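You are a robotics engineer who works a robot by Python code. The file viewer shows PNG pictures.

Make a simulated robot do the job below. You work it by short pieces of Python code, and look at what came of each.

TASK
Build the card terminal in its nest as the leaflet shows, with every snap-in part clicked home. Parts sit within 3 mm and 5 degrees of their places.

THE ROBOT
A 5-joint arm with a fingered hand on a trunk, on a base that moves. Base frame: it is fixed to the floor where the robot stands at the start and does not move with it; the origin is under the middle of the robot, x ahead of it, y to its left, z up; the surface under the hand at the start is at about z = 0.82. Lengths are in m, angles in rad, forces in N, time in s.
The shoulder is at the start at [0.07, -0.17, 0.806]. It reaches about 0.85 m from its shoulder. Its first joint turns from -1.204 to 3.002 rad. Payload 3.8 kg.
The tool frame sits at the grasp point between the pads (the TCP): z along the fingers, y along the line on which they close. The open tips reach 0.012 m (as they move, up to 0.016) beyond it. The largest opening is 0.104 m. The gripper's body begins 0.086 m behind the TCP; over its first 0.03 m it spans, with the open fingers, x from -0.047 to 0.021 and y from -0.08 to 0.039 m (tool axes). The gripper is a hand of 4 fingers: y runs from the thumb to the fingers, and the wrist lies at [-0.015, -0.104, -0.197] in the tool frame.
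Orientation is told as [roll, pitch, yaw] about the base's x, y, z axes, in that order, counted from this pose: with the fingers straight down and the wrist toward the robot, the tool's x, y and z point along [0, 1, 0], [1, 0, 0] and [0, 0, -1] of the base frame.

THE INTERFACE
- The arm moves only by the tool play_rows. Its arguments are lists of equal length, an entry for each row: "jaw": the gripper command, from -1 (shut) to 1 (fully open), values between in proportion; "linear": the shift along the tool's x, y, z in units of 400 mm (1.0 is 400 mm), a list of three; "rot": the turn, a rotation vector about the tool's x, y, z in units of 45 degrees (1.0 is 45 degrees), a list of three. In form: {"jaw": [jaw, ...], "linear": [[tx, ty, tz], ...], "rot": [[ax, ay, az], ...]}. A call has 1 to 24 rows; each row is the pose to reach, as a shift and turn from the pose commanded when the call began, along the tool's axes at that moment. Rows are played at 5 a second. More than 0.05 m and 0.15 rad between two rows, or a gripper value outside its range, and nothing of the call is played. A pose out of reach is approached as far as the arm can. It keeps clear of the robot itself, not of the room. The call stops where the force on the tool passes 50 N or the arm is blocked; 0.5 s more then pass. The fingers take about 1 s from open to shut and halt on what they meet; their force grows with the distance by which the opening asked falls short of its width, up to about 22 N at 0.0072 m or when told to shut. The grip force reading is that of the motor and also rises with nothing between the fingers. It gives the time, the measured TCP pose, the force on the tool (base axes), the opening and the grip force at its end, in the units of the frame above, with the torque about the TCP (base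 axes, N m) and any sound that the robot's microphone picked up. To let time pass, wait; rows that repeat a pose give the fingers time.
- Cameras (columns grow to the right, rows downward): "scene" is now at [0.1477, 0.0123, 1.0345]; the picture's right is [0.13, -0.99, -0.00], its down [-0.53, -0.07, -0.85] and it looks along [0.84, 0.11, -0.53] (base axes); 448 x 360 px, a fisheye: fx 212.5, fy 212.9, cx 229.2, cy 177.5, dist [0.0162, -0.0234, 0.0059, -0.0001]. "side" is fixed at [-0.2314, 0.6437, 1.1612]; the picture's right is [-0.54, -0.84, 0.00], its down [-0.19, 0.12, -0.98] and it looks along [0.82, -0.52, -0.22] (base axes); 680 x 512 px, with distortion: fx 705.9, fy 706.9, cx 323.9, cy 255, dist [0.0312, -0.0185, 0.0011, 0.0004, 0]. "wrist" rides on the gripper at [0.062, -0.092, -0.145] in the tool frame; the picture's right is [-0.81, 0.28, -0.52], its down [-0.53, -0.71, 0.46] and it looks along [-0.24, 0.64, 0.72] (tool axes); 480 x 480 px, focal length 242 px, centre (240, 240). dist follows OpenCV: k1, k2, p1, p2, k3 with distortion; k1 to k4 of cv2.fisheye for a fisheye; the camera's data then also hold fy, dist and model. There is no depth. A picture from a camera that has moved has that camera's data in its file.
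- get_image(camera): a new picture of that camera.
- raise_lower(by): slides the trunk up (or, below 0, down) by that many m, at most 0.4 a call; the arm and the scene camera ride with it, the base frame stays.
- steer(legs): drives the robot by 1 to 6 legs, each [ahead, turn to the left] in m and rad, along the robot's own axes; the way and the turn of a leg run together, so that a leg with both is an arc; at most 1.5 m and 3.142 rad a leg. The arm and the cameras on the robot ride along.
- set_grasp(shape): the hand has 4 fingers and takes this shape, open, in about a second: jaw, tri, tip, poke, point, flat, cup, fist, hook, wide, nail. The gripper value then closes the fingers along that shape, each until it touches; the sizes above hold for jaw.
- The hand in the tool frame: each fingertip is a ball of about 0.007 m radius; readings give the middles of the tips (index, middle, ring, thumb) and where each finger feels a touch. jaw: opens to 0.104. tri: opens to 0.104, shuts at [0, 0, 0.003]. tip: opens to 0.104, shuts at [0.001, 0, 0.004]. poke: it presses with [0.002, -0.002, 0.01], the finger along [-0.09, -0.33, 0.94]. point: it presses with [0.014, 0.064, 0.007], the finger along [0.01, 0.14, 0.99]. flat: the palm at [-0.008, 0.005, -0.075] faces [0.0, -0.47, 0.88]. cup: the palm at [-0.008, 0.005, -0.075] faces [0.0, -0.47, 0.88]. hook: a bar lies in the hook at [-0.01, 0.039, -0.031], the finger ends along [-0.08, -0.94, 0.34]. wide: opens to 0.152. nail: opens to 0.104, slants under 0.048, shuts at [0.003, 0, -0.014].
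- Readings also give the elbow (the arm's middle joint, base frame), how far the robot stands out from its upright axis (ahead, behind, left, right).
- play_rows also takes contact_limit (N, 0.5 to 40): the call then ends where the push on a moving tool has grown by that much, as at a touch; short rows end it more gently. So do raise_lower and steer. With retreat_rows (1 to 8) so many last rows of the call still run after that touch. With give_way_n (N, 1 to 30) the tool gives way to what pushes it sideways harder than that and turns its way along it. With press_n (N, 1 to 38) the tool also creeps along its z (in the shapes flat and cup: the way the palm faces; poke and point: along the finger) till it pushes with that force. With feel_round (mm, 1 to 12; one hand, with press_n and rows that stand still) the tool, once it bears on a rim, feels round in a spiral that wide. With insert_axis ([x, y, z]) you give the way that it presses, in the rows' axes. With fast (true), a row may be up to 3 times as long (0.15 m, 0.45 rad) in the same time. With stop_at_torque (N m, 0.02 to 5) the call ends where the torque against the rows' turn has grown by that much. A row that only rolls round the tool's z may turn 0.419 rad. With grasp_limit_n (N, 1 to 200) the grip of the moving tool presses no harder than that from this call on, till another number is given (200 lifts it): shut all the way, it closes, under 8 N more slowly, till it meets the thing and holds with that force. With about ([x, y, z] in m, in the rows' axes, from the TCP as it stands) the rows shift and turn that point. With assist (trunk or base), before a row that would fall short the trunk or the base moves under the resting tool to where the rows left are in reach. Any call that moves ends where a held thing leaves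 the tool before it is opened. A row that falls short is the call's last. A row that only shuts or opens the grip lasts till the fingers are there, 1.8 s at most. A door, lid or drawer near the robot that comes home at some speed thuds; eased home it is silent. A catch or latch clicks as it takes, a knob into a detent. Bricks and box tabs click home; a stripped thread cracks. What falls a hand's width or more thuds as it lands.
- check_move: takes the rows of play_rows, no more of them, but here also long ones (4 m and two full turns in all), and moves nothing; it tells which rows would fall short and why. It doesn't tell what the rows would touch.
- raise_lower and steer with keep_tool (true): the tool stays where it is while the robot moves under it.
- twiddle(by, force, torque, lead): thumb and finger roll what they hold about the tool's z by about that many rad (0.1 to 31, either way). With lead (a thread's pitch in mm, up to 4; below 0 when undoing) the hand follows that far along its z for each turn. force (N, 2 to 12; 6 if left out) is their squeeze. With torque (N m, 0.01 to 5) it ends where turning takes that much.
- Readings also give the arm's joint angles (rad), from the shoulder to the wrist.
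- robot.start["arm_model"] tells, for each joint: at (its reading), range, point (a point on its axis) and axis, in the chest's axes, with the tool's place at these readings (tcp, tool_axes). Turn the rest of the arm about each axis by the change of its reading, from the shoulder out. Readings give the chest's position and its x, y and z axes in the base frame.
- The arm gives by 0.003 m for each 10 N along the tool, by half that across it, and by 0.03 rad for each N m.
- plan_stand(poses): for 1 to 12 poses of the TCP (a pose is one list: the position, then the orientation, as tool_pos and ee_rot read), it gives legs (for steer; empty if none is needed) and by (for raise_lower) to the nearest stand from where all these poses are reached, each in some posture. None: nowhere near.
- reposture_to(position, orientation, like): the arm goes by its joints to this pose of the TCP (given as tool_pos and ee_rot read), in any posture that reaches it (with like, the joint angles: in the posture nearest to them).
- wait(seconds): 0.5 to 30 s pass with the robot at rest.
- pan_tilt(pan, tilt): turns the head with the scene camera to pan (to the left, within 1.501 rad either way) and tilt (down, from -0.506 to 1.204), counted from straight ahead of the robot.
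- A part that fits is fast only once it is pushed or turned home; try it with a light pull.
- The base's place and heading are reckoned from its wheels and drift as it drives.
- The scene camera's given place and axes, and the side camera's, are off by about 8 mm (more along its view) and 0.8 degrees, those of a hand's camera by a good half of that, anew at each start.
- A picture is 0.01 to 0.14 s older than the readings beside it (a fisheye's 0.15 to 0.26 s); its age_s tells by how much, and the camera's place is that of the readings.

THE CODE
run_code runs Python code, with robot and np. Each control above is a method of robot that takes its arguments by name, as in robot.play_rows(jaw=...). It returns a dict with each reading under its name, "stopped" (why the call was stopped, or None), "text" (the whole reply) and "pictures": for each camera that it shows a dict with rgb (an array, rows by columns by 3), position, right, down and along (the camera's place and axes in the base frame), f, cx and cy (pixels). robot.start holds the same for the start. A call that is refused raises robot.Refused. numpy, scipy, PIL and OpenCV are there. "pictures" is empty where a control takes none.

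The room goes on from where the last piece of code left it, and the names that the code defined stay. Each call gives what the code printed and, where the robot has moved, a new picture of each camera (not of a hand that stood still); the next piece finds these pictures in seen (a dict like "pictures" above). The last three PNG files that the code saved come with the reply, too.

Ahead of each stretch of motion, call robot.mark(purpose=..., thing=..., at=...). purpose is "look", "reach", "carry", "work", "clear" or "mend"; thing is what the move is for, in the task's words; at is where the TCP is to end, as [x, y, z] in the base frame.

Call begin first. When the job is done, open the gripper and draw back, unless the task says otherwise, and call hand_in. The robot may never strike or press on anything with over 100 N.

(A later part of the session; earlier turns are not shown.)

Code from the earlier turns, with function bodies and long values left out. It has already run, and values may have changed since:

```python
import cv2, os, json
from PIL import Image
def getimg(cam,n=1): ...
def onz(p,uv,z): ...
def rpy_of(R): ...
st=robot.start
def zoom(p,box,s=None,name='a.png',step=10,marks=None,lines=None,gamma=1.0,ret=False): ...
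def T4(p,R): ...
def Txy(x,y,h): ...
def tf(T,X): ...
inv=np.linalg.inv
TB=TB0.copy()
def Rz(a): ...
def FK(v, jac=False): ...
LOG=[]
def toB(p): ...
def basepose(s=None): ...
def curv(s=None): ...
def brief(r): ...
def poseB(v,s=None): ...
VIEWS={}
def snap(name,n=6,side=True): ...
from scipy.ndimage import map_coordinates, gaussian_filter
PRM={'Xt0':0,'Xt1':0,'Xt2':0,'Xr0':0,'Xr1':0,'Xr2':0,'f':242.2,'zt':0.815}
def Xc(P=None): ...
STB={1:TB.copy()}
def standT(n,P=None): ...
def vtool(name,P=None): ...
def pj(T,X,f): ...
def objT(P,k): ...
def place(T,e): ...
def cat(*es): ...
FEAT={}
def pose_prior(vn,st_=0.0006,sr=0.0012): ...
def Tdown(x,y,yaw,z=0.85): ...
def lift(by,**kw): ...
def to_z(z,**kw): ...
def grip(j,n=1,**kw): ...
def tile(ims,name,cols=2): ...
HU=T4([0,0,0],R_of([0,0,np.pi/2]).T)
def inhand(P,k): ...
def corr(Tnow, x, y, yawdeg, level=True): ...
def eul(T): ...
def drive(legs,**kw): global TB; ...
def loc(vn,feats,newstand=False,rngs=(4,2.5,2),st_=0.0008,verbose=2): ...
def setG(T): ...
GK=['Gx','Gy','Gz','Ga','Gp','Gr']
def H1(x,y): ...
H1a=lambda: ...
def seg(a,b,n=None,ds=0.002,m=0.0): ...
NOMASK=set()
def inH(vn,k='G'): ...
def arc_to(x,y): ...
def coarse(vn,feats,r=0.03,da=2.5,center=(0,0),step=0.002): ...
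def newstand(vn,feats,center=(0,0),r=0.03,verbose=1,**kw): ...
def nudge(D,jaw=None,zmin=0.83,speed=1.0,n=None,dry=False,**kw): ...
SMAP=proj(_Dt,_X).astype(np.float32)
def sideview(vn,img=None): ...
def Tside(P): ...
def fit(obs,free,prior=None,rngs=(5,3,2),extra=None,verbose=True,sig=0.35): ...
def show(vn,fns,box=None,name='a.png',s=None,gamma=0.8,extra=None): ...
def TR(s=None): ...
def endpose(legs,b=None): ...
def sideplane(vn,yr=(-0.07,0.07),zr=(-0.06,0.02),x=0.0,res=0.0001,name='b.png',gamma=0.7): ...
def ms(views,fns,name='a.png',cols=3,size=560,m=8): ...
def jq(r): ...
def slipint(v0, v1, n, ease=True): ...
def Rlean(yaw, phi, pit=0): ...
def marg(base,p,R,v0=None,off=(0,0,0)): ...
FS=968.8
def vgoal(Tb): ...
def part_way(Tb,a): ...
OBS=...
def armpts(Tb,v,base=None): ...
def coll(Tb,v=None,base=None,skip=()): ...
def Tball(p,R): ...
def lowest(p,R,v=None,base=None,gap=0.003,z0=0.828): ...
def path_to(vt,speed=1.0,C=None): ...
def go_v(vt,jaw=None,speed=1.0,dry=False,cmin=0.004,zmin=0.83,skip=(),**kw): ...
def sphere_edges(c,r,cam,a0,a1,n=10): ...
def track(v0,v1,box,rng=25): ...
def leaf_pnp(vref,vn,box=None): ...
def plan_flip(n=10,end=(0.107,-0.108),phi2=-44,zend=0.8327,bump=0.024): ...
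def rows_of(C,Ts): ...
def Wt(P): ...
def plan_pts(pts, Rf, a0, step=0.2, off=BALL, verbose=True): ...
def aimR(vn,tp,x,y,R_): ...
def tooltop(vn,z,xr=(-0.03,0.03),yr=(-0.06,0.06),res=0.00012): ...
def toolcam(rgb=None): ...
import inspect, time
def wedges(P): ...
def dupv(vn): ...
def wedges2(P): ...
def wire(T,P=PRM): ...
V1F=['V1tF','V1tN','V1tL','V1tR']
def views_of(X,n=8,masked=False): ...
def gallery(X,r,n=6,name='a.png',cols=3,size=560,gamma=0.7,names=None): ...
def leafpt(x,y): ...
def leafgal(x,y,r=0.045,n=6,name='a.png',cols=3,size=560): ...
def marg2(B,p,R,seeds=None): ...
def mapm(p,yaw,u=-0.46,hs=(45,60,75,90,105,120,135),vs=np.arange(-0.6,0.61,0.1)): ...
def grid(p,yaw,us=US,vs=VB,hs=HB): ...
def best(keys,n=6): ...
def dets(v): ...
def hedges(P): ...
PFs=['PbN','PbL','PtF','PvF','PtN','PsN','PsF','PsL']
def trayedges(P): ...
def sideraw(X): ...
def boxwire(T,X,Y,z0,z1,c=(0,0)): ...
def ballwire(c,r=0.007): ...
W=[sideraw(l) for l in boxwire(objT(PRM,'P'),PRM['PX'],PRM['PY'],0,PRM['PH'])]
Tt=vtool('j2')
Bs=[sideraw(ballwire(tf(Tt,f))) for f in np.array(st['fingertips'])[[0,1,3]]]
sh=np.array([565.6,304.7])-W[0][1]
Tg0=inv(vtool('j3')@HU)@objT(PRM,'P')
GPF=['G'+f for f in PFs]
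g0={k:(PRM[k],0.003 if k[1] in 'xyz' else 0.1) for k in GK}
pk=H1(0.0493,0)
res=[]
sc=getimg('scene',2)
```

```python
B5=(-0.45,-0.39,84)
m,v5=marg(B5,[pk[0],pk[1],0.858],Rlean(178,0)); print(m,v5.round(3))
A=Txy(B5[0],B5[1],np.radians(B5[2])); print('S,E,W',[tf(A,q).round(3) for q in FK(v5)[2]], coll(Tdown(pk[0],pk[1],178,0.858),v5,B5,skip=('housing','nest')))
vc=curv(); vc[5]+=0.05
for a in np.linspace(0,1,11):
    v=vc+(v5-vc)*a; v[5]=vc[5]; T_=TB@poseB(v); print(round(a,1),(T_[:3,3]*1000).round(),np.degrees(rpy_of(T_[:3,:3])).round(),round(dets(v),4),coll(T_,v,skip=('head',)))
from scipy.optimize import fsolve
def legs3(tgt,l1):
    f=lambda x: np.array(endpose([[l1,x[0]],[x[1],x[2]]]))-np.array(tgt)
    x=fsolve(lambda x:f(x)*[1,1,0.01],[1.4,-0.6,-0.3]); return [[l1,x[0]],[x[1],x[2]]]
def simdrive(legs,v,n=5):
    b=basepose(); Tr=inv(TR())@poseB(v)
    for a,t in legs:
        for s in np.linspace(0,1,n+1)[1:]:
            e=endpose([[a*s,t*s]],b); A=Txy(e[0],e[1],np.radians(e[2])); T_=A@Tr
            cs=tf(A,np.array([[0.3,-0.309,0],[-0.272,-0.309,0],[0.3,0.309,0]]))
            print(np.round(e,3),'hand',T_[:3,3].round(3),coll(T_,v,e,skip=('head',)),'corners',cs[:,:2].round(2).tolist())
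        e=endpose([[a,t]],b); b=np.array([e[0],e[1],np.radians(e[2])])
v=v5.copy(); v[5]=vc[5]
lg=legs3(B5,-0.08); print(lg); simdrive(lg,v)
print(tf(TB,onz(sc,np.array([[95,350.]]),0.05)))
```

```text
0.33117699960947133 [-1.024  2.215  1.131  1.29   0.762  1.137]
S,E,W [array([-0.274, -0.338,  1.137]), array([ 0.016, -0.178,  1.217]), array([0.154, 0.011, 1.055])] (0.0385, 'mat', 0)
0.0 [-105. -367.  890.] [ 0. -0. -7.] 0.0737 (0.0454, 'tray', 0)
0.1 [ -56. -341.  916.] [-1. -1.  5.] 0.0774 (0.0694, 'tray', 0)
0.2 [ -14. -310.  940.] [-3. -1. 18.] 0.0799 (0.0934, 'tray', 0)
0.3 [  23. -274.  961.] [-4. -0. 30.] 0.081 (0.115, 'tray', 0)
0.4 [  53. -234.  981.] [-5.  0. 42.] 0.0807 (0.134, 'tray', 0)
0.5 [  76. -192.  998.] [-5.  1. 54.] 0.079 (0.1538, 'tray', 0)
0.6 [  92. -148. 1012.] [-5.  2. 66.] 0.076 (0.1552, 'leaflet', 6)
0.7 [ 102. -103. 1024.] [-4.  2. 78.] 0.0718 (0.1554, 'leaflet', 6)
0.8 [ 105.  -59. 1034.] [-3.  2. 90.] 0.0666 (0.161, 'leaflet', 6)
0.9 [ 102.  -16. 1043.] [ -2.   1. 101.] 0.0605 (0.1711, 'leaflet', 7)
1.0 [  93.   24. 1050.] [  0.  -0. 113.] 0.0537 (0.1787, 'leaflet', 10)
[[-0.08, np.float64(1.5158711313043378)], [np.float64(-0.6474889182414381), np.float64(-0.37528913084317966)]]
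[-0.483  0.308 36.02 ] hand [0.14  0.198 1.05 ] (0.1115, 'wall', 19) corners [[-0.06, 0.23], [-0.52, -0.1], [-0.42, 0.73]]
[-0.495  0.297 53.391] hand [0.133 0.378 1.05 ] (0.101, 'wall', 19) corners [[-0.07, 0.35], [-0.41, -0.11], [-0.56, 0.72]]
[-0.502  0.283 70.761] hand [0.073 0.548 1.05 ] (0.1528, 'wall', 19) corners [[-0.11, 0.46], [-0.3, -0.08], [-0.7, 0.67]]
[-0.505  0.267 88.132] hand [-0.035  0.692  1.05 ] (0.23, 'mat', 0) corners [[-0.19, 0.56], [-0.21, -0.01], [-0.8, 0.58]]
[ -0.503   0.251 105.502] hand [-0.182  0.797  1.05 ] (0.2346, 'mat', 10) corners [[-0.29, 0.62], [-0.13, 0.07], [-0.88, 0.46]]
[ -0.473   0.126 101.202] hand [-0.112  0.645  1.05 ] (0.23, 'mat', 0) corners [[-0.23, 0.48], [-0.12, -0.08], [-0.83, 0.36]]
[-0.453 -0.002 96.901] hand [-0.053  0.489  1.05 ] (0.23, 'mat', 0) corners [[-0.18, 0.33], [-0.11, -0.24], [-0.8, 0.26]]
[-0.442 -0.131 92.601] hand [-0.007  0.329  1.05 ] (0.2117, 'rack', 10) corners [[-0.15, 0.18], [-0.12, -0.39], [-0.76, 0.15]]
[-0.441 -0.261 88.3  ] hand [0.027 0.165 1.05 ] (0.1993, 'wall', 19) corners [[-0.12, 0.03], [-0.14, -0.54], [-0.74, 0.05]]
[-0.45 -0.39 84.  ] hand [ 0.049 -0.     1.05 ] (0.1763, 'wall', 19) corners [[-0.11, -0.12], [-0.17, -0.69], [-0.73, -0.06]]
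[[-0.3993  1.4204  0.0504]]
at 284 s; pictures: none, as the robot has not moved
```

```python
prev=None
for tag,s in LOG:
    if tag=='steer': print(prev['robot x, y, heading'],'->',s['robot x, y, heading'], [l for l in s['text'].split('\n') if 'leg' in l or 'stop' in l])
    prev=s
for n in sorted(STB):
    ss=[p['st'] for p in VIEWS.values() if p.get('stand')==n and 'st' in p]
    if ss:
        T_=standT(n)@TR(ss[-1]); print(n,T_[:2,3].round(4),np.degrees(np.arctan2(T_[1,0],T_[0,0])).round(2),ss[-1]['robot x, y, heading'])
```

```text
[0.1217, -0.2749, 1.995] -> [0.1909, -0.4274, 1.929] []
[0.1909, -0.4274, 1.929] -> [-0.0646, 0.1833, 0.456] []
[-0.0647, 0.1833, 0.456] -> [-0.0733, 0.2329, 0.654] []
0 [-0.4766  0.313 ] 19.87 [-0.0006, 0.0005, 0.002]
1 [-0.4922  0.2916] 17.05 [0.1217, -0.2749, 1.995]
2 [-0.4665  0.3076] 17.2 [0.1909, -0.4274, 1.929]
3 [-0.4705  0.3129] 19.04 [-0.0647, 0.1833, 0.456]
4 [-0.4693  0.3156] 18.65 [-0.0734, 0.2328, 0.652]
at 284 s; pictures: none, as the robot has not moved
```

```python
import linecache
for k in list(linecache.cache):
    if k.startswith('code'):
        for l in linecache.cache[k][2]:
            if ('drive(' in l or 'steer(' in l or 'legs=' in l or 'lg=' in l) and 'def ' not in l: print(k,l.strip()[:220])
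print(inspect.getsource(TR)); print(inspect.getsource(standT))
for n in sorted(STB):
    ss=[p['st'] for p in VIEWS.values() if p.get('stand')==n and 'st' in p]
    x,y,h=ss[-1]['robot x, y, heading']; T_=standT(n)@Txy(x,y,h); print(n,T_[:2,3].round(4),np.degrees(np.arctan2(T_[1,0],T_[0,0])).round(2),x,y,np.degrees(h))
```

```text
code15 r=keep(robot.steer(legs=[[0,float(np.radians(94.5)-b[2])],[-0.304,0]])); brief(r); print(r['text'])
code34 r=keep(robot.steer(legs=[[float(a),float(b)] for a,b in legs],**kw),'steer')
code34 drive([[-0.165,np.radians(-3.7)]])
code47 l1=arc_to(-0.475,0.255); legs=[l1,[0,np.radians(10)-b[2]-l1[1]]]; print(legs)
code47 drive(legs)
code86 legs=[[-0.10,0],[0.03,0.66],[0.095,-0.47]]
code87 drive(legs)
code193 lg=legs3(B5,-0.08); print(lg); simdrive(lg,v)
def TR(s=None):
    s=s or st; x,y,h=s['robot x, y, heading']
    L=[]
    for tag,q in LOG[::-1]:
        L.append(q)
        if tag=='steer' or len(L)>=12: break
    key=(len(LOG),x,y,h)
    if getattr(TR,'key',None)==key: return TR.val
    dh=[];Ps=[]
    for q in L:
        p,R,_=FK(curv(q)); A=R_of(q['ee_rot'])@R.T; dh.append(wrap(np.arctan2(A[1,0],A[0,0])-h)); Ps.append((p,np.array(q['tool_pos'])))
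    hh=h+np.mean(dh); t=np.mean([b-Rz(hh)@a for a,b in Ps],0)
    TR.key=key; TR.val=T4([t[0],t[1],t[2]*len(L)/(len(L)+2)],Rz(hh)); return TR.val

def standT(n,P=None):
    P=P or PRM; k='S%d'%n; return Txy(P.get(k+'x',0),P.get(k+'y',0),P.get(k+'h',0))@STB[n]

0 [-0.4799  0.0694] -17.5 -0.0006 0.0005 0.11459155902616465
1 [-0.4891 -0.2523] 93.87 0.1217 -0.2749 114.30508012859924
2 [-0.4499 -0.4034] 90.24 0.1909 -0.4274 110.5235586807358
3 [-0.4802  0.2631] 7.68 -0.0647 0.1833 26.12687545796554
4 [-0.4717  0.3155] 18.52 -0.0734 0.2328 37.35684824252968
at 284 s; pictures: none, as the robot has not moved
```

```python
robot.mark(purpose='carry',thing='printer head',at=toB([pk[0],pk[1],0.858]).tolist())
lift(0.035)
snap('j4'); 
g0={k:(PRM[k],0.002 if k[1] in 'xyz' else 0.1) for k in GK}
fit([('j4',f) for f in GPF],GK,g0,rngs=(3,2,1.5))
assert abs(PRM['Gp'])<0.15 and abs(PRM['Gr'])<0.15 and st['grip_force']>4
del OBS['head']
go_v(v5,speed=0.8)
snap('j5'); sideview('j5')
fit([('j5',f) for f in GPF],GK,g0,rngs=(3,2,1.5))
ms(['j4','j5'],GPF,'a.png',2,700,m=20)
```

```text
t 285.2 stop None | tcp [-106.2 -365.6  873.6] rpy [ 0.23 -0.23 -6.63] | F [-1.3, 0.1, -0.7] M [0.01, -0.04, 0.0] | w 0.0086 gf 5.9 | base [-469.4  315.6] 18.65 chest 1.3142
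   >> touch: [[0.0092, 0.0081, 0.0037], [-0.0098, 0.0065, 0.0037], -, [0.0002, -0.0082, 0.0028]]
j4:GPbN 7/16 0.07 | j4:GPbL 3/5 0.78 | j4:GPtF 1/14 0.59 | j4:GPvF 6/6 0.41 | j4:GPtN 6/14 0.30 | j4:GPsN 4/14 0.04 | j4:GPsF 1/14 0.02 | j4:GPsL 2/2 0.64
Gx=1.14(0.43)  Gy=0.58(0.84)  Gz=-19.74(1.59)  Ga=85.77(1.20)  Gp=-0.87(0.87)  Gr=-1.16(1.45)
rows 24 z min 0.8800 max 1.0363 end 1.0363 (0.0341, 'tray', 0) every row is in reach
t 290.8 stop None | tcp [  94.5   24.5 1037.1] rpy [ -0.11  -0.06 112.6 ] | F [0.3, 0.1, 0.5] M [-0.02, -0.02, 0.0] | w 0.0088 gf 5.7 | base [-469.4  315.7] 18.64 chest 1.3144
   >> touch: [[0.0094, 0.0067, 0.0034], [-0.0082, 0.0056, 0.0039], -, [-0.0012, -0.0077, 0.0027]]
   >> joints allow a turn about the tool's z of: [0.0, 0.0]
j5:GPbN 7/16 0.11 | j5:GPbL 5/5 0.23 | j5:GPtF 1/14 0.01 | j5:GPvF 6/6 0.58 | j5:GPtN 6/14 0.27 | j5:GPsN 4/14 0.21 | j5:GPsF 1/14 0.28 | j5:GPsL 2/2 0.29
Gx=0.16(0.36)  Gy=0.67(0.81)  Gz=-20.64(1.55)  Ga=88.15(1.10)  Gp=0.78(0.91)  Gr=2.06(1.16)
at 291 s; pictures: scene, wrist, side, a.png
```

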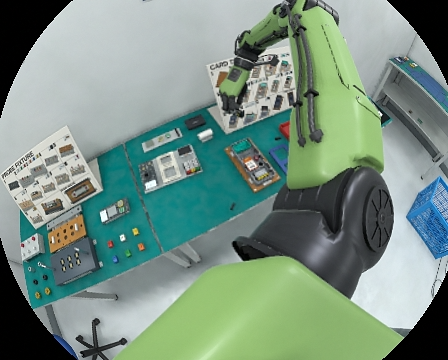

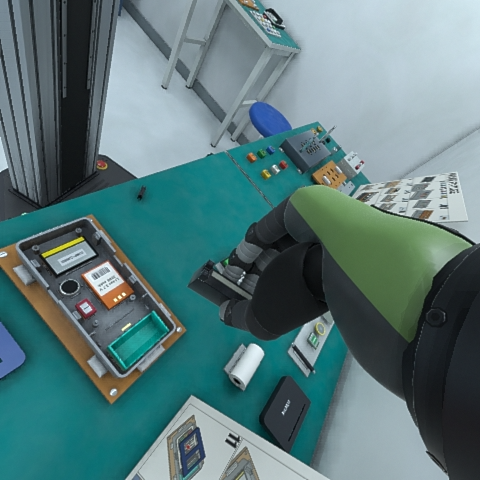

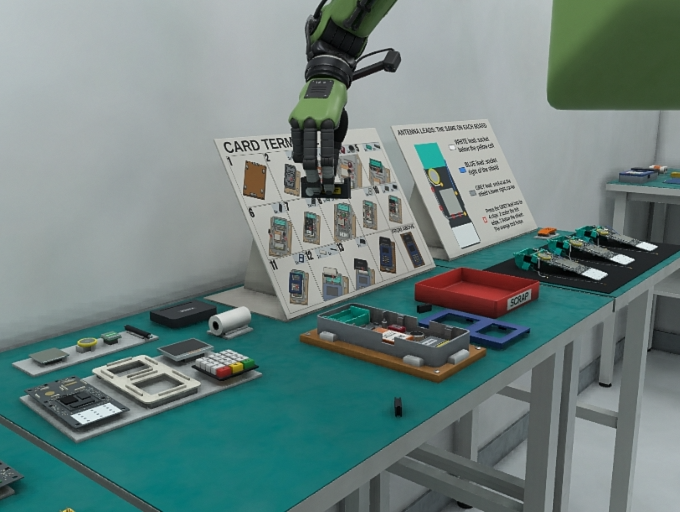

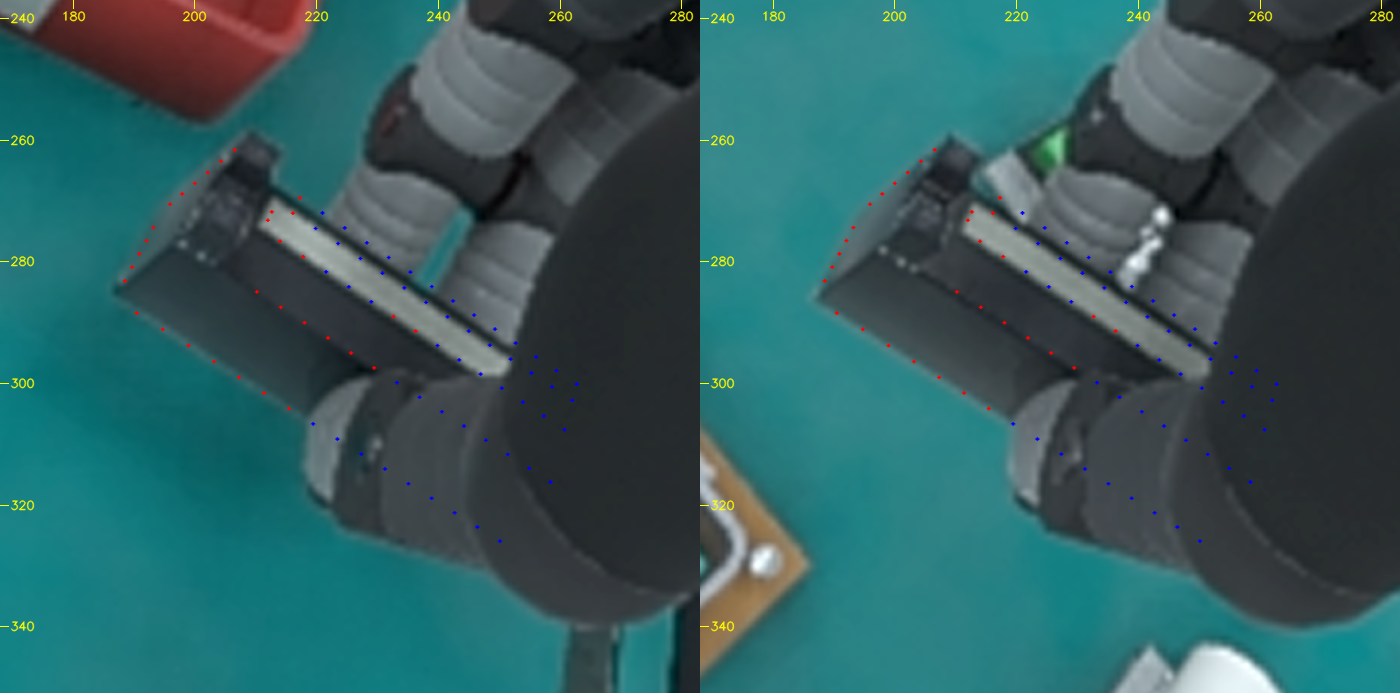

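```python
lg=legs3(B5,-0.10); print(lg)
r=drive([lg[0]])
assert not r['stopped']
l2=arc_to(B5[0],B5[1]); print(l2,endpose([l2]))
assert abs(endpose([l2])[2]-84)<5
r=drive([l2])
snap('j6'); sideview('j6')
```

```text
[[-0.1, np.float64(1.5434303817954493)], [np.float64(-0.6325142516296194), np.float64(-0.4026503168463508)]]
odometry [-509.0953  235.1221] 109.53758444737406 commanded -510.59799314975254 235.32075165287674 107.07016377490125
t 295.1 stop None | tcp [-201.9  788.8 1035. ] rpy [  -0.11   -0.11 -159.08] | F [0.3, 0.1, -0.5] M [0.05, -0.01, 0.01] | w 0.0088 gf 6.0 | base [-509.1  235.1] 107.03 chest 1.3131
   >> touch: [[0.0087, 0.0049, 0.0039], [-0.0093, 0.0046, 0.0042], -, [0.0005, -0.0078, 0.0026]]
[np.float64(-0.6322445717728474), np.float64(-0.40609571772680386)] (np.float64(-0.45), np.float64(-0.39), np.float64(83.76656403076878))
odometry [-443.1274 -386.1501] 83.77216710098692 commanded -450.0 -390.0 83.76656403076878
t 299.2 stop None | tcp [  51.2    9.6 1036.2] rpy [ -0.06  -0.11 178.62] | F [0.1, 0.2, -1.0] M [-0.03, -0.01, -0.02] | w 0.0086 gf 5.8 | base [-443.1 -386.2] 84.74 chest 1.3139
   >> touch: [[0.009, 0.0058, 0.0039], [-0.0079, 0.0056, 0.0036], -, [-0.0006, -0.0076, 0.0031]]
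at 299 s; pictures: scene, wrist, side
```

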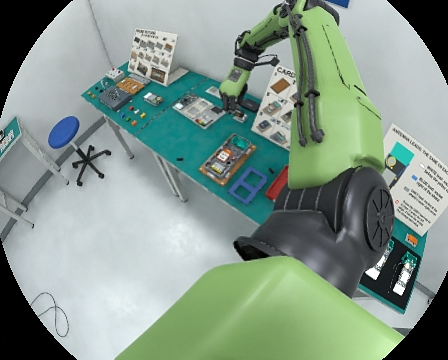

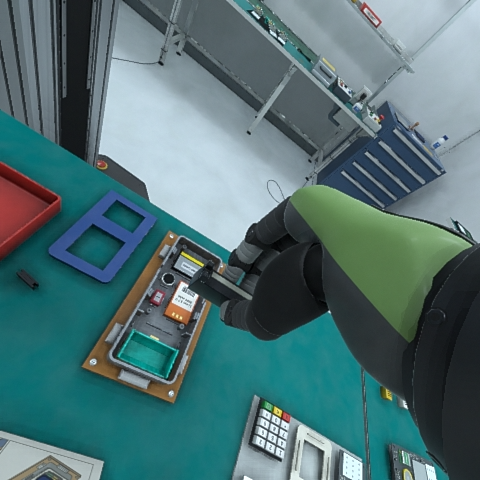

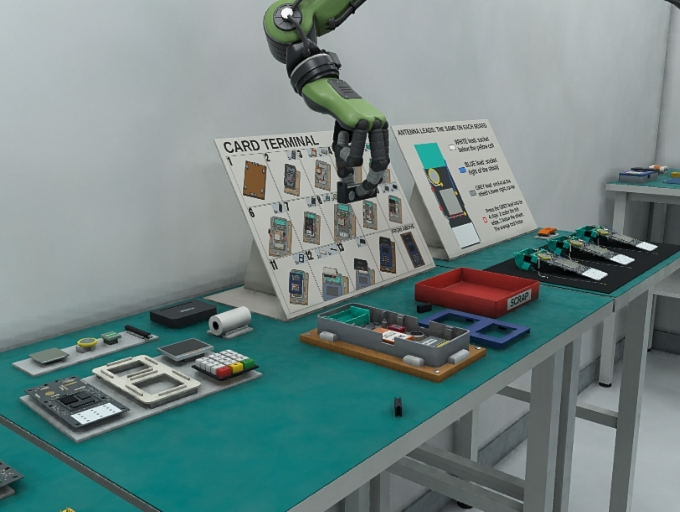

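```python
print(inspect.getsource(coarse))
newstand('j6',['rim1i','nL','nR','sNL','sNR','sFL','sFR','edge','V1tF','V1tN','V1tL','V1tR'])
show('j6',['rim1i','nL','nR','sNL','sNR','sFL','sFR','edge','V1tF','V1tN','V1tL','V1tR','B1lab','C1top'],(60,200,280,420),'a.png')
brief(st)
```

```text
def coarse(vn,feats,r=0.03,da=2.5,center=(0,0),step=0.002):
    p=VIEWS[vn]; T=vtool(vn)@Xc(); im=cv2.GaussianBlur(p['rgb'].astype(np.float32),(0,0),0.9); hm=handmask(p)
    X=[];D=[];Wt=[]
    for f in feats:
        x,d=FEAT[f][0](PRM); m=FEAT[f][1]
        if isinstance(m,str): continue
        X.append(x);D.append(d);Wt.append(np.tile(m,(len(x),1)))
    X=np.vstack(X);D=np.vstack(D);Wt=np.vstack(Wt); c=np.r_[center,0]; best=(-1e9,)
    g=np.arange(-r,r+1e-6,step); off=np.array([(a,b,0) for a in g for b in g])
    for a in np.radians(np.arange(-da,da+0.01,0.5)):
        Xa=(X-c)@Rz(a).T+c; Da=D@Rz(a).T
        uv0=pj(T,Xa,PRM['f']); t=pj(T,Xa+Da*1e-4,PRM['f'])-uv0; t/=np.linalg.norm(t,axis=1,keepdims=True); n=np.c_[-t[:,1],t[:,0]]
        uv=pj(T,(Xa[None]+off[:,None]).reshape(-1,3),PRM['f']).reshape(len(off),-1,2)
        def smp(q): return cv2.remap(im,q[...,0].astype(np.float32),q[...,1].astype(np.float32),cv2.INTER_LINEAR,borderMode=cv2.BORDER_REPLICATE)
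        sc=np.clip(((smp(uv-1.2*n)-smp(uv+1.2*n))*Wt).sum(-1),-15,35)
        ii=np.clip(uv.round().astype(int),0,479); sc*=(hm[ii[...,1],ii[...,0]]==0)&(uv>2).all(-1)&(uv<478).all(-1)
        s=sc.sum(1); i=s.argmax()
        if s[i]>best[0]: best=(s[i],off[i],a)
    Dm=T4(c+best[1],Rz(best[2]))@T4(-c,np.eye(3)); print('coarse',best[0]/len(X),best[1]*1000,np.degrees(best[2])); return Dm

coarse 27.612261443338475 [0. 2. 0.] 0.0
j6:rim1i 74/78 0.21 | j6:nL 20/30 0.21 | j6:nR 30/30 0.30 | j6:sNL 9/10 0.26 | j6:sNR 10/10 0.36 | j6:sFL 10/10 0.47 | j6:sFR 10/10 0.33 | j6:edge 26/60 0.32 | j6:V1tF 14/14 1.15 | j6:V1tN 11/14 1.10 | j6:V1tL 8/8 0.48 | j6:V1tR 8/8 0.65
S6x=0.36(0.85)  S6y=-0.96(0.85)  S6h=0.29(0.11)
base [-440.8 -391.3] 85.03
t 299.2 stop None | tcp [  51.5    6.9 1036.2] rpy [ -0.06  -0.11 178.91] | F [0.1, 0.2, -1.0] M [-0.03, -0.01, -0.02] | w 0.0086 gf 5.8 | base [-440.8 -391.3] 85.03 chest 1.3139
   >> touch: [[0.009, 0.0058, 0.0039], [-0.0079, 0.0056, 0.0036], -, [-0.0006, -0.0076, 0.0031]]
at 299 s; pictures: a.png
```

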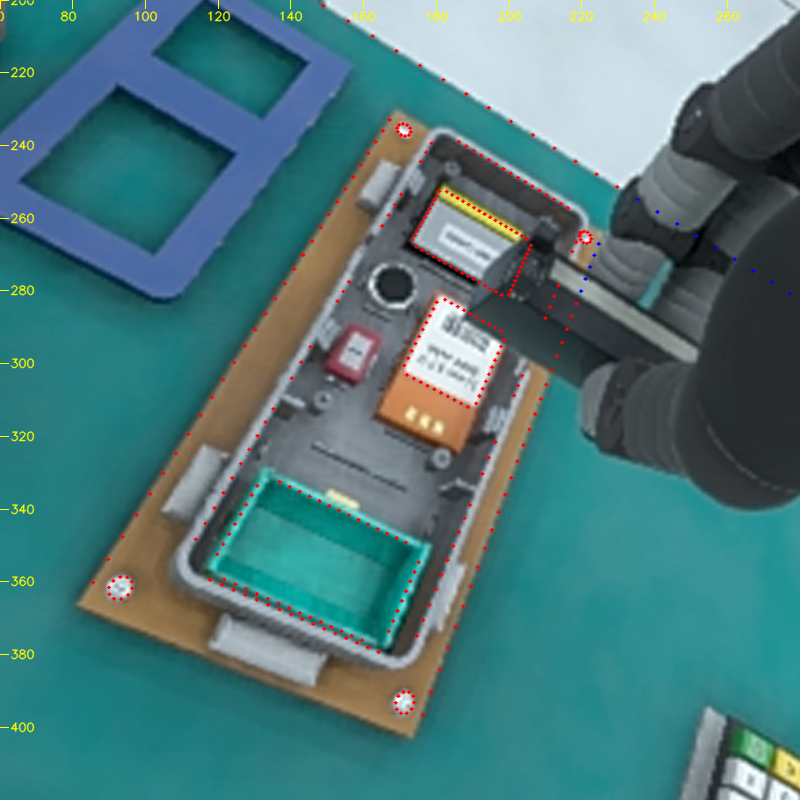

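```python
pri={**pose_prior('j6',0.001,0.0015)}
fit([(v,f) for v in ('i8','j6') for f in V1F],['V1x','V1y','V1a','VHl','VHe'],rngs=(2.5,2,1.5))
g0={k:(PRM[k],0.002 if k[1] in 'xyz' else 0.05) for k in GK}; g0['Gz']=(-0.020,0.0008); g0['Gp']=(0,0.03); g0['Gr']=(0,0.02)
fit([('j5',f) for f in GPF],GK,g0,rngs=(3,2,1.5))
Tw=inH('j6')
D=corr(Tw,pk[0],pk[1],H1a()+180+90-90,level=False) 
print(eul(Tw)); dz=nudge(D,dry=True)
```

```text
i8:V1tF 12/14 0.17 | i8:V1tN 14/14 0.10 | i8:V1tL 8/8 0.18 | i8:V1tR 0/8 0.00 | j6:V1tF 14/14 0.09 | j6:V1tN 11/14 0.06 | j6:V1tL 8/8 0.18 | j6:V1tR 8/8 0.23
V1x=75.99(0.10)  V1y=0.16(0.14)  V1a=-0.40(0.32)  VHl=17.73(0.21)  VHe=21.77(0.71)
j5:GPbN 7/16 0.06 | j5:GPbL 5/5 0.38 | j5:GPtF 1/14 0.07 | j5:GPvF 5/6 0.36 | j5:GPtN 6/14 0.30 | j5:GPsN 4/14 0.21 | j5:GPsF 1/14 0.27 | j5:GPsL 2/2 0.06
Gx=0.32(0.27)  Gy=0.49(0.49)  Gz=-20.14(0.75)  Ga=87.54(0.95)  Gp=0.48(0.75)  Gr=0.84(0.79)
part in housing frame [ 50.91   7.69 186.68] mm [  0.7    0.33 176.89] deg
[  50.95    7.3  1016.14] mm [  0.7    0.33 176.45] deg
nudge mm [ -1.65  -7.7  -15.43] chest off 0.2
at 299 s; pictures: scene, wrist, side
```

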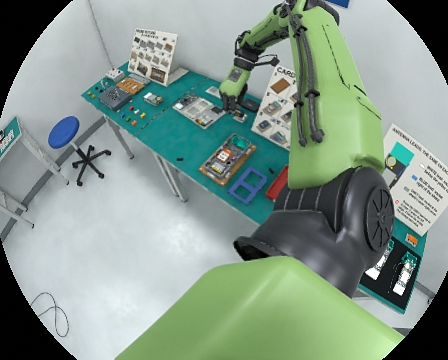

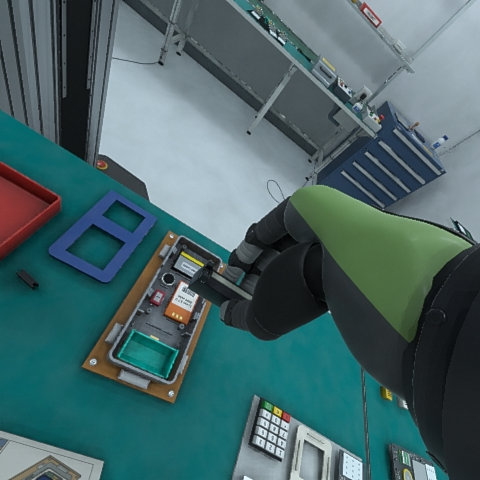

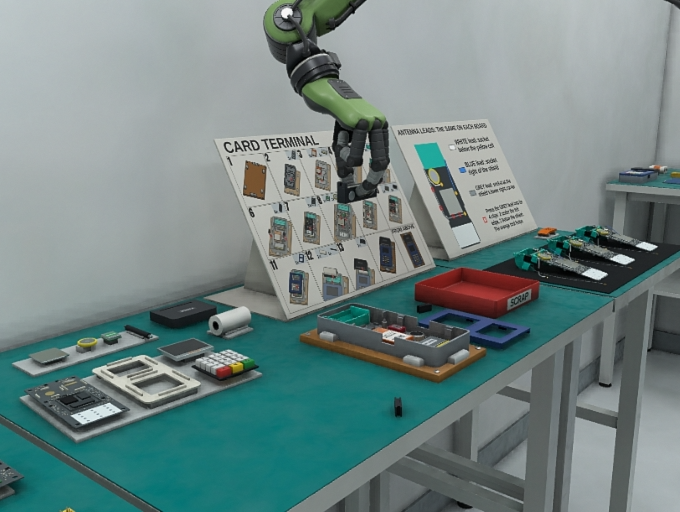

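```python
nudge(D,n=2)
to_z(0.8775)
snap('j7'); sideview('j7')
HL2=['rim1i','C1top','B1lab','V1tF','V1tN','V1tR','nR','sNR']
loc('j7',HL2,st_=0.002,rngs=(4,2.5,2))
show('j7',HL2+GPF,(60,130,330,400),'a.png')
sideplane('j7',(-0.05,0.05),(-0.03,0.04),x=-0.033,name='b.png');
```

```text
nudge mm [ -1.65  -7.7  -15.43] chest off 0.2
t 300.1 stop None | tcp [  48.2   -0.6 1021.2] rpy [  -0.17   -0.11 -178.05] | F [0.2, -0.3, -0.5] M [0.01, 0.01, 0.03] | w 0.0063 gf 5.7 | base [-441.7 -391.4] 85.01 chest 1.3139
   >> touch: [[0.0093, 0.0056, 0.0047], [-0.0089, 0.0044, 0.0043], -, [0.0001, -0.008, 0.0036]]
   >> joints allow a turn about the tool's z of: [0.175, 0.0]
t 302.3 stop None | tcp [ 49.2  -0.6 877.1] rpy [  -0.23   -0.11 -178.05] | F [-0.4, -0.6, 0.4] M [0.02, 0.0, -0.01] | w 0.0062 gf 6.3 | base [-441.8 -391.6] 85.02 chest 1.1691
   >> touch: [[0.0084, 0.0062, 0.0041], [-0.0088, 0.0046, 0.004], -, [-0.0006, -0.0079, 0.0053]]
j7:rim1i 54/78 0.23 | j7:C1top 27/56 0.60 | j7:B1lab 0/40 0.00 | j7:V1tF 14/14 0.18 | j7:V1tN 6/14 0.21 | j7:V1tR 8/8 0.25 | j7:nR 30/30 0.24 | j7:sNR 10/10 0.76
j7.t0=-0.23(0.11)  j7.t1=0.62(0.10)  j7.t2=-0.57(0.30)  j7.r0=0.02(0.08)  j7.r1=0.02(0.07)  j7.r2=0.04(0.05)
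at 302 s; pictures: scene, wrist, side, a.png, b.png
```

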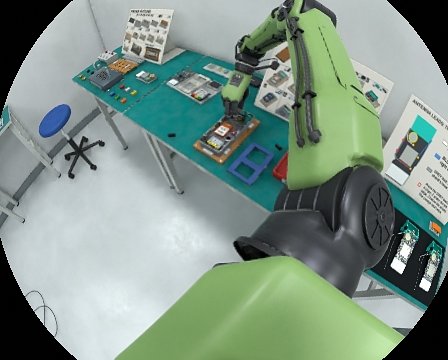

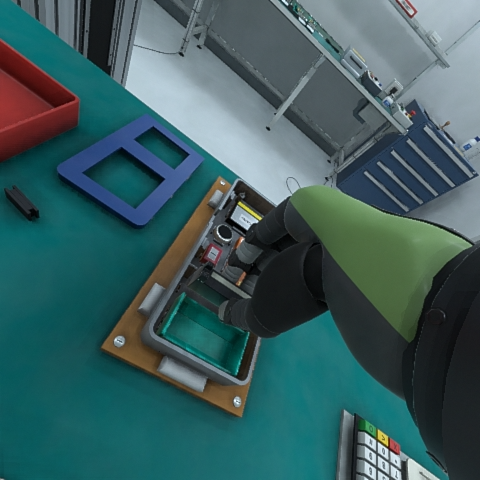

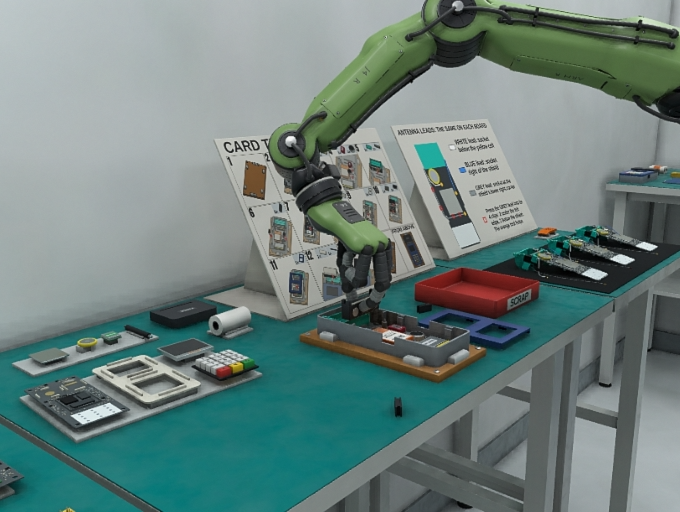

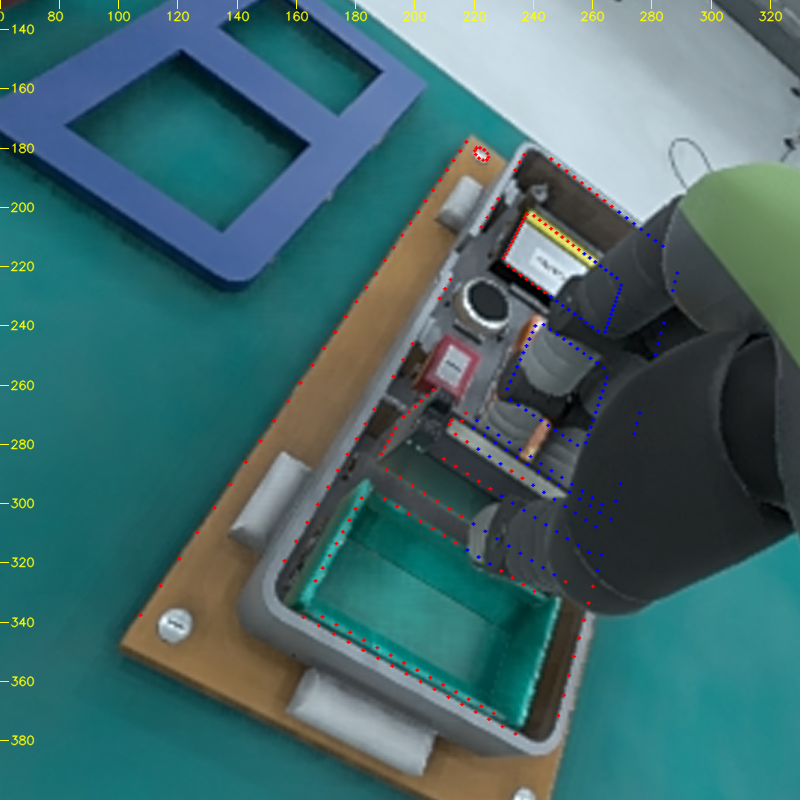

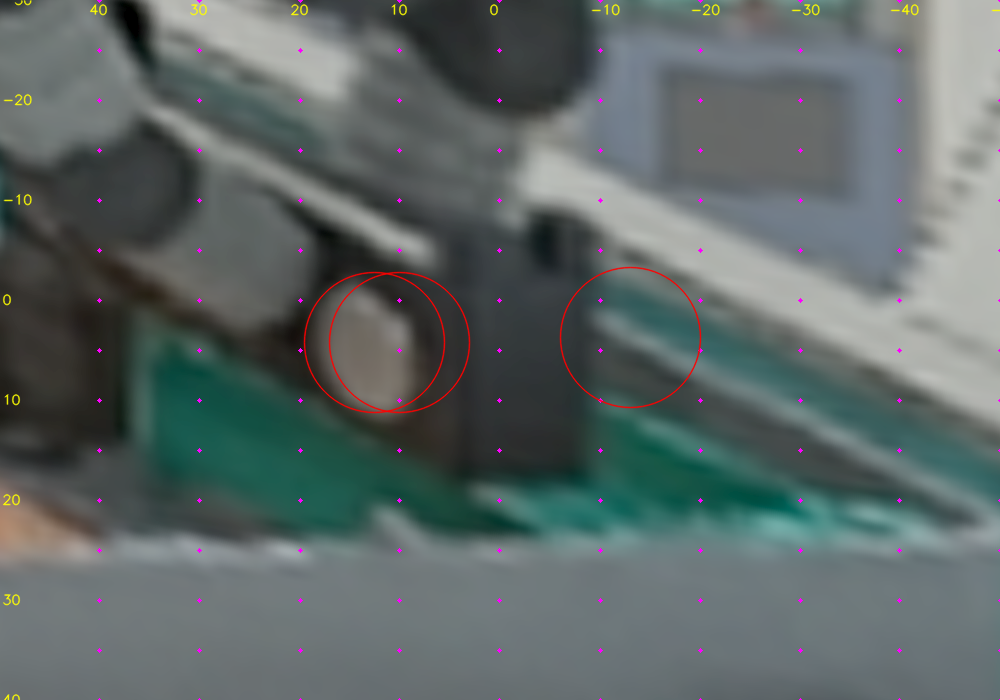

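```python
def hedges2(P):
    X,Y,H,F,s0,s1,sY=[P[k] for k in ('PX','PY','PH','PF','Ps0','Ps1','PsY')]
    return {'sN2':seg((s0,sY-0.002,H),(s0,-0.011,H),14),'sF2':seg((s1,-0.011,H),(s1,sY-0.002,H),14)}
for k in hedges2(PRM):
    FEAT['GP'+k]=((lambda P,k=k: place(inhand(P,'G'),hedges2(P)[k])),(0.4,0.3,0.3),10,'tool'); NOMASK.add('GP'+k)
GPF2=['GPsN2','GPsF2','GPsL','GPtN']
for vn in ('j3','j4','j5','j6','j7'):
    g0={k:(PRM[k],0.002 if k[1] in 'xyz' else 0.05) for k in GK}; g0['Gz']=(-0.020,0.0008); g0['Gp']=(0,0.03); g0['Gr']=(0,0.02)
    fit([(vn,f) for f in GPF2+(['GPbN','GPbL','GPvF'] if vn<'j6' else [])],GK,g0,rngs=(2.5,1.5))
Tw=inH('j7')
Ls=[pj(vtool('j7')@Xc(),l,PRM['f']) for l in boxwire(Tw,PRM['PX'],PRM['PY'],0,PRM['PH'])]
a=show('j7',GPF2,(175,245,265,335),None,s=9,gamma=0.55,extra=Ls)
Ls=[pj(Tside(PRM),l,FS) for l in boxwire(Tw,PRM['PX'],PRM['PY'],0,PRM['PH'])]; c=np.vstack(Ls).mean(0)
Lr=[(pj(Tside(PRM),l,FS),(0,255,0)) for l in boxwire(T4([PRM['H1x'],PRM['H1y'],PRM['Nz']],Rz(PRM['H1a'])),0.098,0.042,0.026,0.026)[:1]]
b=zoom(VIEWS['j7s'],(c[0]-45,c[1]-45,c[0]+45,c[1]+45),9,None,lines=Ls+Lr,gamma=0.55,ret=True)
tile([a,b],'a.png')
```

```text
j3:GPsN2 14/14 0.14 | j3:GPsF2 14/14 0.06 | j3:GPsL 2/2 0.31 | j3:GPtN 5/14 0.22 | j3:GPbN 7/16 0.11 | j3:GPbL 4/5 0.74 | j3:GPvF 6/6 0.56
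Gx=0.02(0.29)  Gy=-1.18(0.44)  Gz=-20.01(0.73)  Ga=91.16(0.63)  Gp=0.54(0.69)  Gr=-0.08(0.82)
j4:GPsN2 14/14 0.44 | j4:GPsF2 14/14 0.10 | j4:GPsL 2/2 0.86 | j4:GPtN 6/14 0.29 | j4:GPbN 7/16 0.14 | j4:GPbL 4/5 1.18 | j4:GPvF 6/6 0.53
Gx=0.78(0.31)  Gy=0.74(0.46)  Gz=-20.17(0.73)  Ga=86.51(0.72)  Gp=-0.71(0.70)  Gr=0.35(0.95)
j5:GPsN2 14/14 0.30 | j5:GPsF2 14/14 0.14 | j5:GPsL 2/2 0.06 | j5:GPtN 6/14 0.43 | j5:GPbN 7/16 0.11 | j5:GPbL 5/5 0.42 | j5:GPvF 6/6 0.66
Gx=0.41(0.27)  Gy=0.55(0.46)  Gz=-20.38(0.73)  Ga=87.41(0.68)  Gp=0.32(0.74)  Gr=0.76(0.79)
j6:GPsN2 14/14 0.26 | j6:GPsF2 14/14 0.10 | j6:GPsL 2/2 0.09 | j6:GPtN 5/14 0.13
Gx=1.03(0.58)  Gy=0.02(0.67)  Gz=-20.11(0.76)  Ga=88.06(0.84)  Gp=0.49(1.32)  Gr=-0.01(1.08)
j7:GPsN2 12/14 0.06 | j7:GPsF2 14/14 0.06 | j7:GPsL 2/2 0.03 | j7:GPtN 5/14 0.09
Gx=0.65(0.58)  Gy=-0.37(0.67)  Gz=-20.04(0.76)  Ga=86.83(0.84)  Gp=-0.21(1.33)  Gr=0.08(1.08)
part in housing frame [49.22  1.11 26.98] mm [ -0.17  -0.35 179.27] deg
at 302 s; pictures: a.png
```

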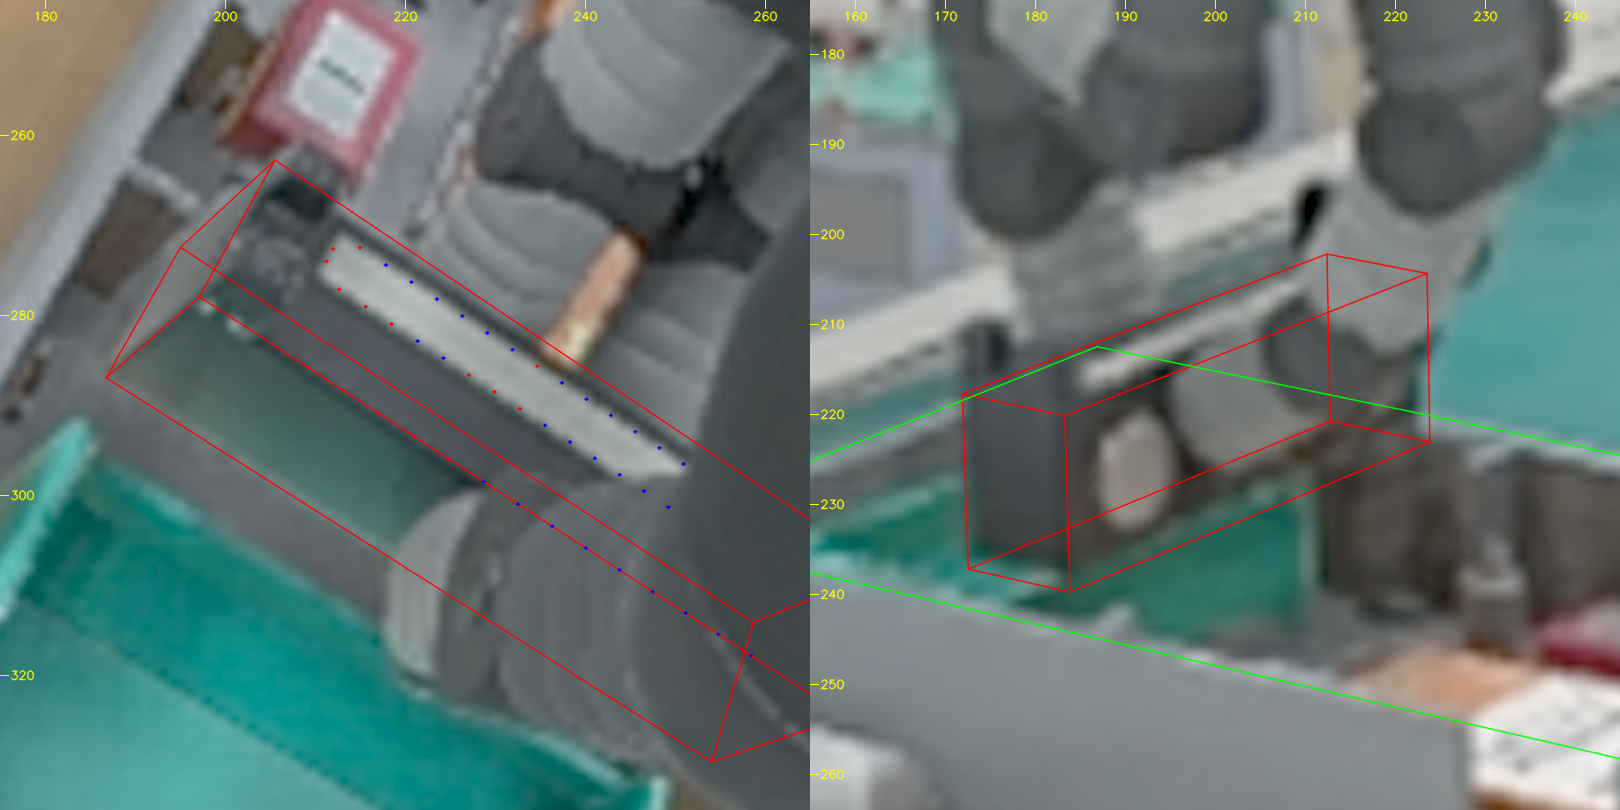

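```python
def hedges3(P):
    X,Y,H=P['PX'],P['PY'],P['PH']
    return {'xb':cat(seg((-X,-Y,0),(X,-Y,0),5,m=0.2),seg((X,-Y,0),(X,0.015,0),12,m=0.08)),'xv':seg((-X,-Y,0.002),(-X,-Y,H+0.003),8,m=0.05),'xs':seg(((P['Ps0']+P['Ps1'])/2,-0.022,H),((P['Ps0']+P['Ps1'])/2,0.012,H),10)}
FEAT['GPxb']=((lambda P: place(inhand(P,'G'),hedges3(P)['xb'])),'any',6,'tool')
FEAT['GPxv']=((lambda P: place(inhand(P,'G'),hedges3(P)['xv'])),'any',6,'tool')
FEAT['GPxs']=((lambda P: place(inhand(P,'G'),hedges3(P)['xs'])),'ridge',10,'tool')
PRM['Gz']=-0.0185; PRM['Gy']-=0.001; PRM['Gx']-=0.0007
def fitP(vn):
    g0={k:(PRM[k],0.002 if k[1] in 'xyz' else 0.05) for k in GK}; g0['Gp']=(0,0.03); g0['Gr']=(0,0.03)
    fit([(vn,f) for f in GPF2]+[(vn+'s',f) for f in ['GPxb','GPxv','GPxs']],GK,g0,rngs=(2,1.5,1.5))
    Tw=inH(vn)
    Ls=[pj(vtool(vn)@Xc(),l,PRM['f']) for l in boxwire(Tw,PRM['PX'],PRM['PY'],0,PRM['PH'])]
    a=show(vn,GPF2,(175,245,265,335),None,s=9,gamma=0.55,extra=Ls)
    Ls=[pj(Tside(PRM),l,FS) for l in boxwire(Tw,PRM['PX'],PRM['PY'],0,PRM['PH'])]; c=np.vstack(Ls).mean(0)
    b=zoom(VIEWS[vn+'s'],(c[0]-45,c[1]-45,c[0]+45,c[1]+45),9,None,lines=Ls,gamma=0.55,ret=True)
    tile([a,b],'a.png'); return Tw
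Tw=fitP('j7')
```

```text
j7:GPsN2 12/14 0.07 | j7:GPsF2 14/14 0.06 | j7:GPsL 2/2 0.08 | j7:GPtN 5/14 0.10 | j7s:GPxb 16/17 0.50 | j7s:GPxv 8/8 0.25 | j7s:GPxs 10/10 0.40
Gx=-0.39(0.36)  Gy=-1.67(0.40)  Gz=-18.30(0.18)  Ga=87.61(0.48)  Gp=0.67(1.12)  Gr=1.26(0.56)
part in housing frame [50.57  0.12 28.71] mm [   1.01    0.53 -179.96] deg
at 302 s; pictures: a.png
```

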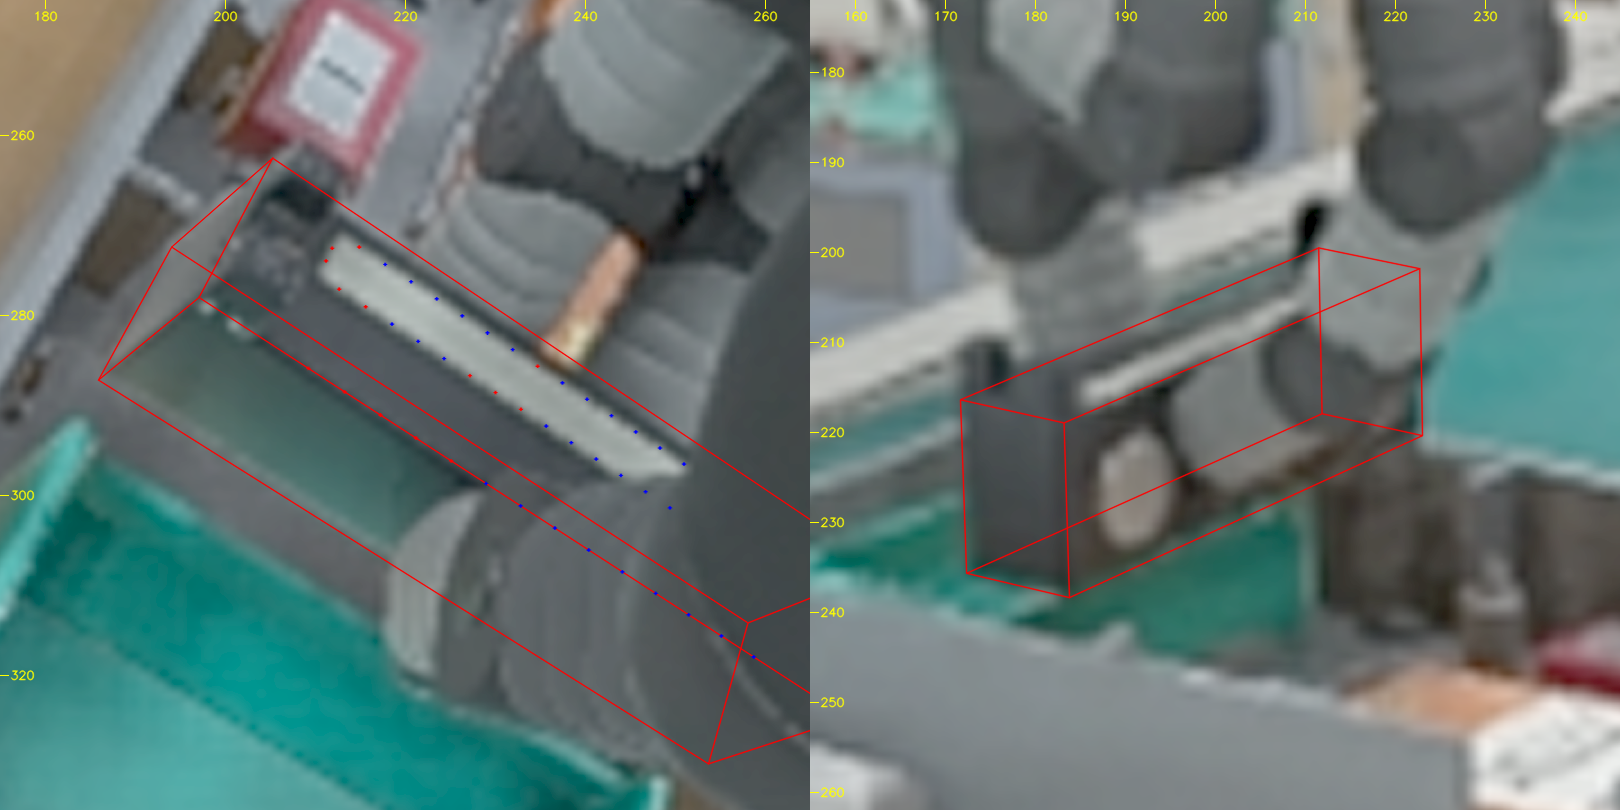

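```python
pk=H1(0.0494,0)
D=corr(Tw,pk[0],pk[1],H1a()+180,level=False); dz=nudge(D,dry=True)
nudge(D,n=1)
lift(0.0145-0.0287-dz,contact_limit=2.5)
snap('j8'); sideview('j8')
loc('j8',HL2,st_=0.002,rngs=(4,2.5,2))
FEAT['GPxv']=((lambda P: place(inhand(P,'G'),seg((-P['PX'],-P['PY'],0.013),(-P['PX'],-P['PY'],P['PH']+0.004),6))),'any',6,'tool')
def fitP2(vn):
    g0={k:(PRM[k],0.0015 if k[1] in 'xyz' else 0.03) for k in GK}; g0['Gz']=(PRM['Gz'],0.0005); g0['Gp']=(PRM['Gp'],0.015); g0['Gr']=(PRM['Gr'],0.01)
    fit([(vn,f) for f in GPF2]+[(vn+'s',f) for f in ['GPxv','GPxs']],GK,g0,rngs=(2,1.5,1.5))
    Tw=inH(vn)
    Ls=[pj(vtool(vn)@Xc(),l,PRM['f']) for l in boxwire(Tw,PRM['PX'],PRM['PY'],0,PRM['PH'])]
    a=show(vn,GPF2+HL2,(165,245,265,345),None,s=8,gamma=0.55,extra=Ls)
    Ls=[pj(Tside(PRM),l,FS) for l in boxwire(Tw,PRM['PX'],PRM['PY'],0,PRM['PH'])]; c=np.vstack(Ls).mean(0)
    b=zoom(VIEWS[vn+'s'],(c[0]-45,c[1]-45,c[0]+45,c[1]+45),9,None,lines=Ls,gamma=0.55,ret=True)
    tile([a,b],'a.png'); return Tw
Tw=fitP2('j8')
```

```text
nudge mm [-1.17 -0.11 -0.94] chest off -1.2
nudge mm [-1.17 -0.11 -0.94] chest off -1.2
t 303.1 stop None | tcp [ 47.9   0.1 875.3] rpy [  -0.17   -0.11 -178.05] | F [0.0, 0.4, -1.1] M [0.03, 0.03, -0.02] | w 0.0062 gf 5.9 | base [-441.9 -391.5] 85.01 chest 1.1691
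   >> touch: [[0.0085, 0.0052, 0.0038], [-0.0086, 0.0046, 0.0035], -, [-0.0001, -0.0082, 0.0038]]
   >> joints allow a turn about the tool's z of: [0.175, -0.175]
t 304.5 stop None | tcp [ 48.4  -0.8 862.9] rpy [  -0.23    0.   -178.05] | F [-0.2, 0.4, -0.3] M [0.0, 0.03, 0.0] | w 0.0083 gf 6.4 | base [-442.  -391.5] 85.0 chest 1.1574
   >> touch: [[0.0087, 0.0073, 0.0038], [-0.0086, 0.005, 0.004], -, [0.0, -0.0086, 0.003]]
j8:rim1i 53/78 0.25 | j8:C1top 27/56 0.55 | j8:B1lab 0/40 0.00 | j8:V1tF 13/14 0.18 | j8:V1tN 5/14 0.34 | j8:V1tR 8/8 0.19 | j8:nR 30/30 0.21 | j8:sNR 10/10 0.90
j8.t0=-0.21(0.11)  j8.t1=0.93(0.08)  j8.t2=-0.68(0.28)  j8.r0=0.02(0.08)  j8.r1=-0.01(0.07)  j8.r2=0.05(0.05)
j8:GPsN2 13/14 0.22 | j8:GPsF2 14/14 0.09 | j8:GPsL 2/2 0.11 | j8:GPtN 5/14 0.08 | j8s:GPxv 6/6 0.12 | j8s:GPxs 10/10 0.14
Gx=-0.05(0.32)  Gy=-1.24(0.30)  Gz=-18.18(0.17)  Ga=86.18(0.45)  Gp=0.87(0.77)  Gr=1.25(0.46)
part in housing frame [49.49  0.58 14.53] mm [  1.     0.86 178.62] deg
at 304 s; pictures: scene, wrist, side, a.png
```

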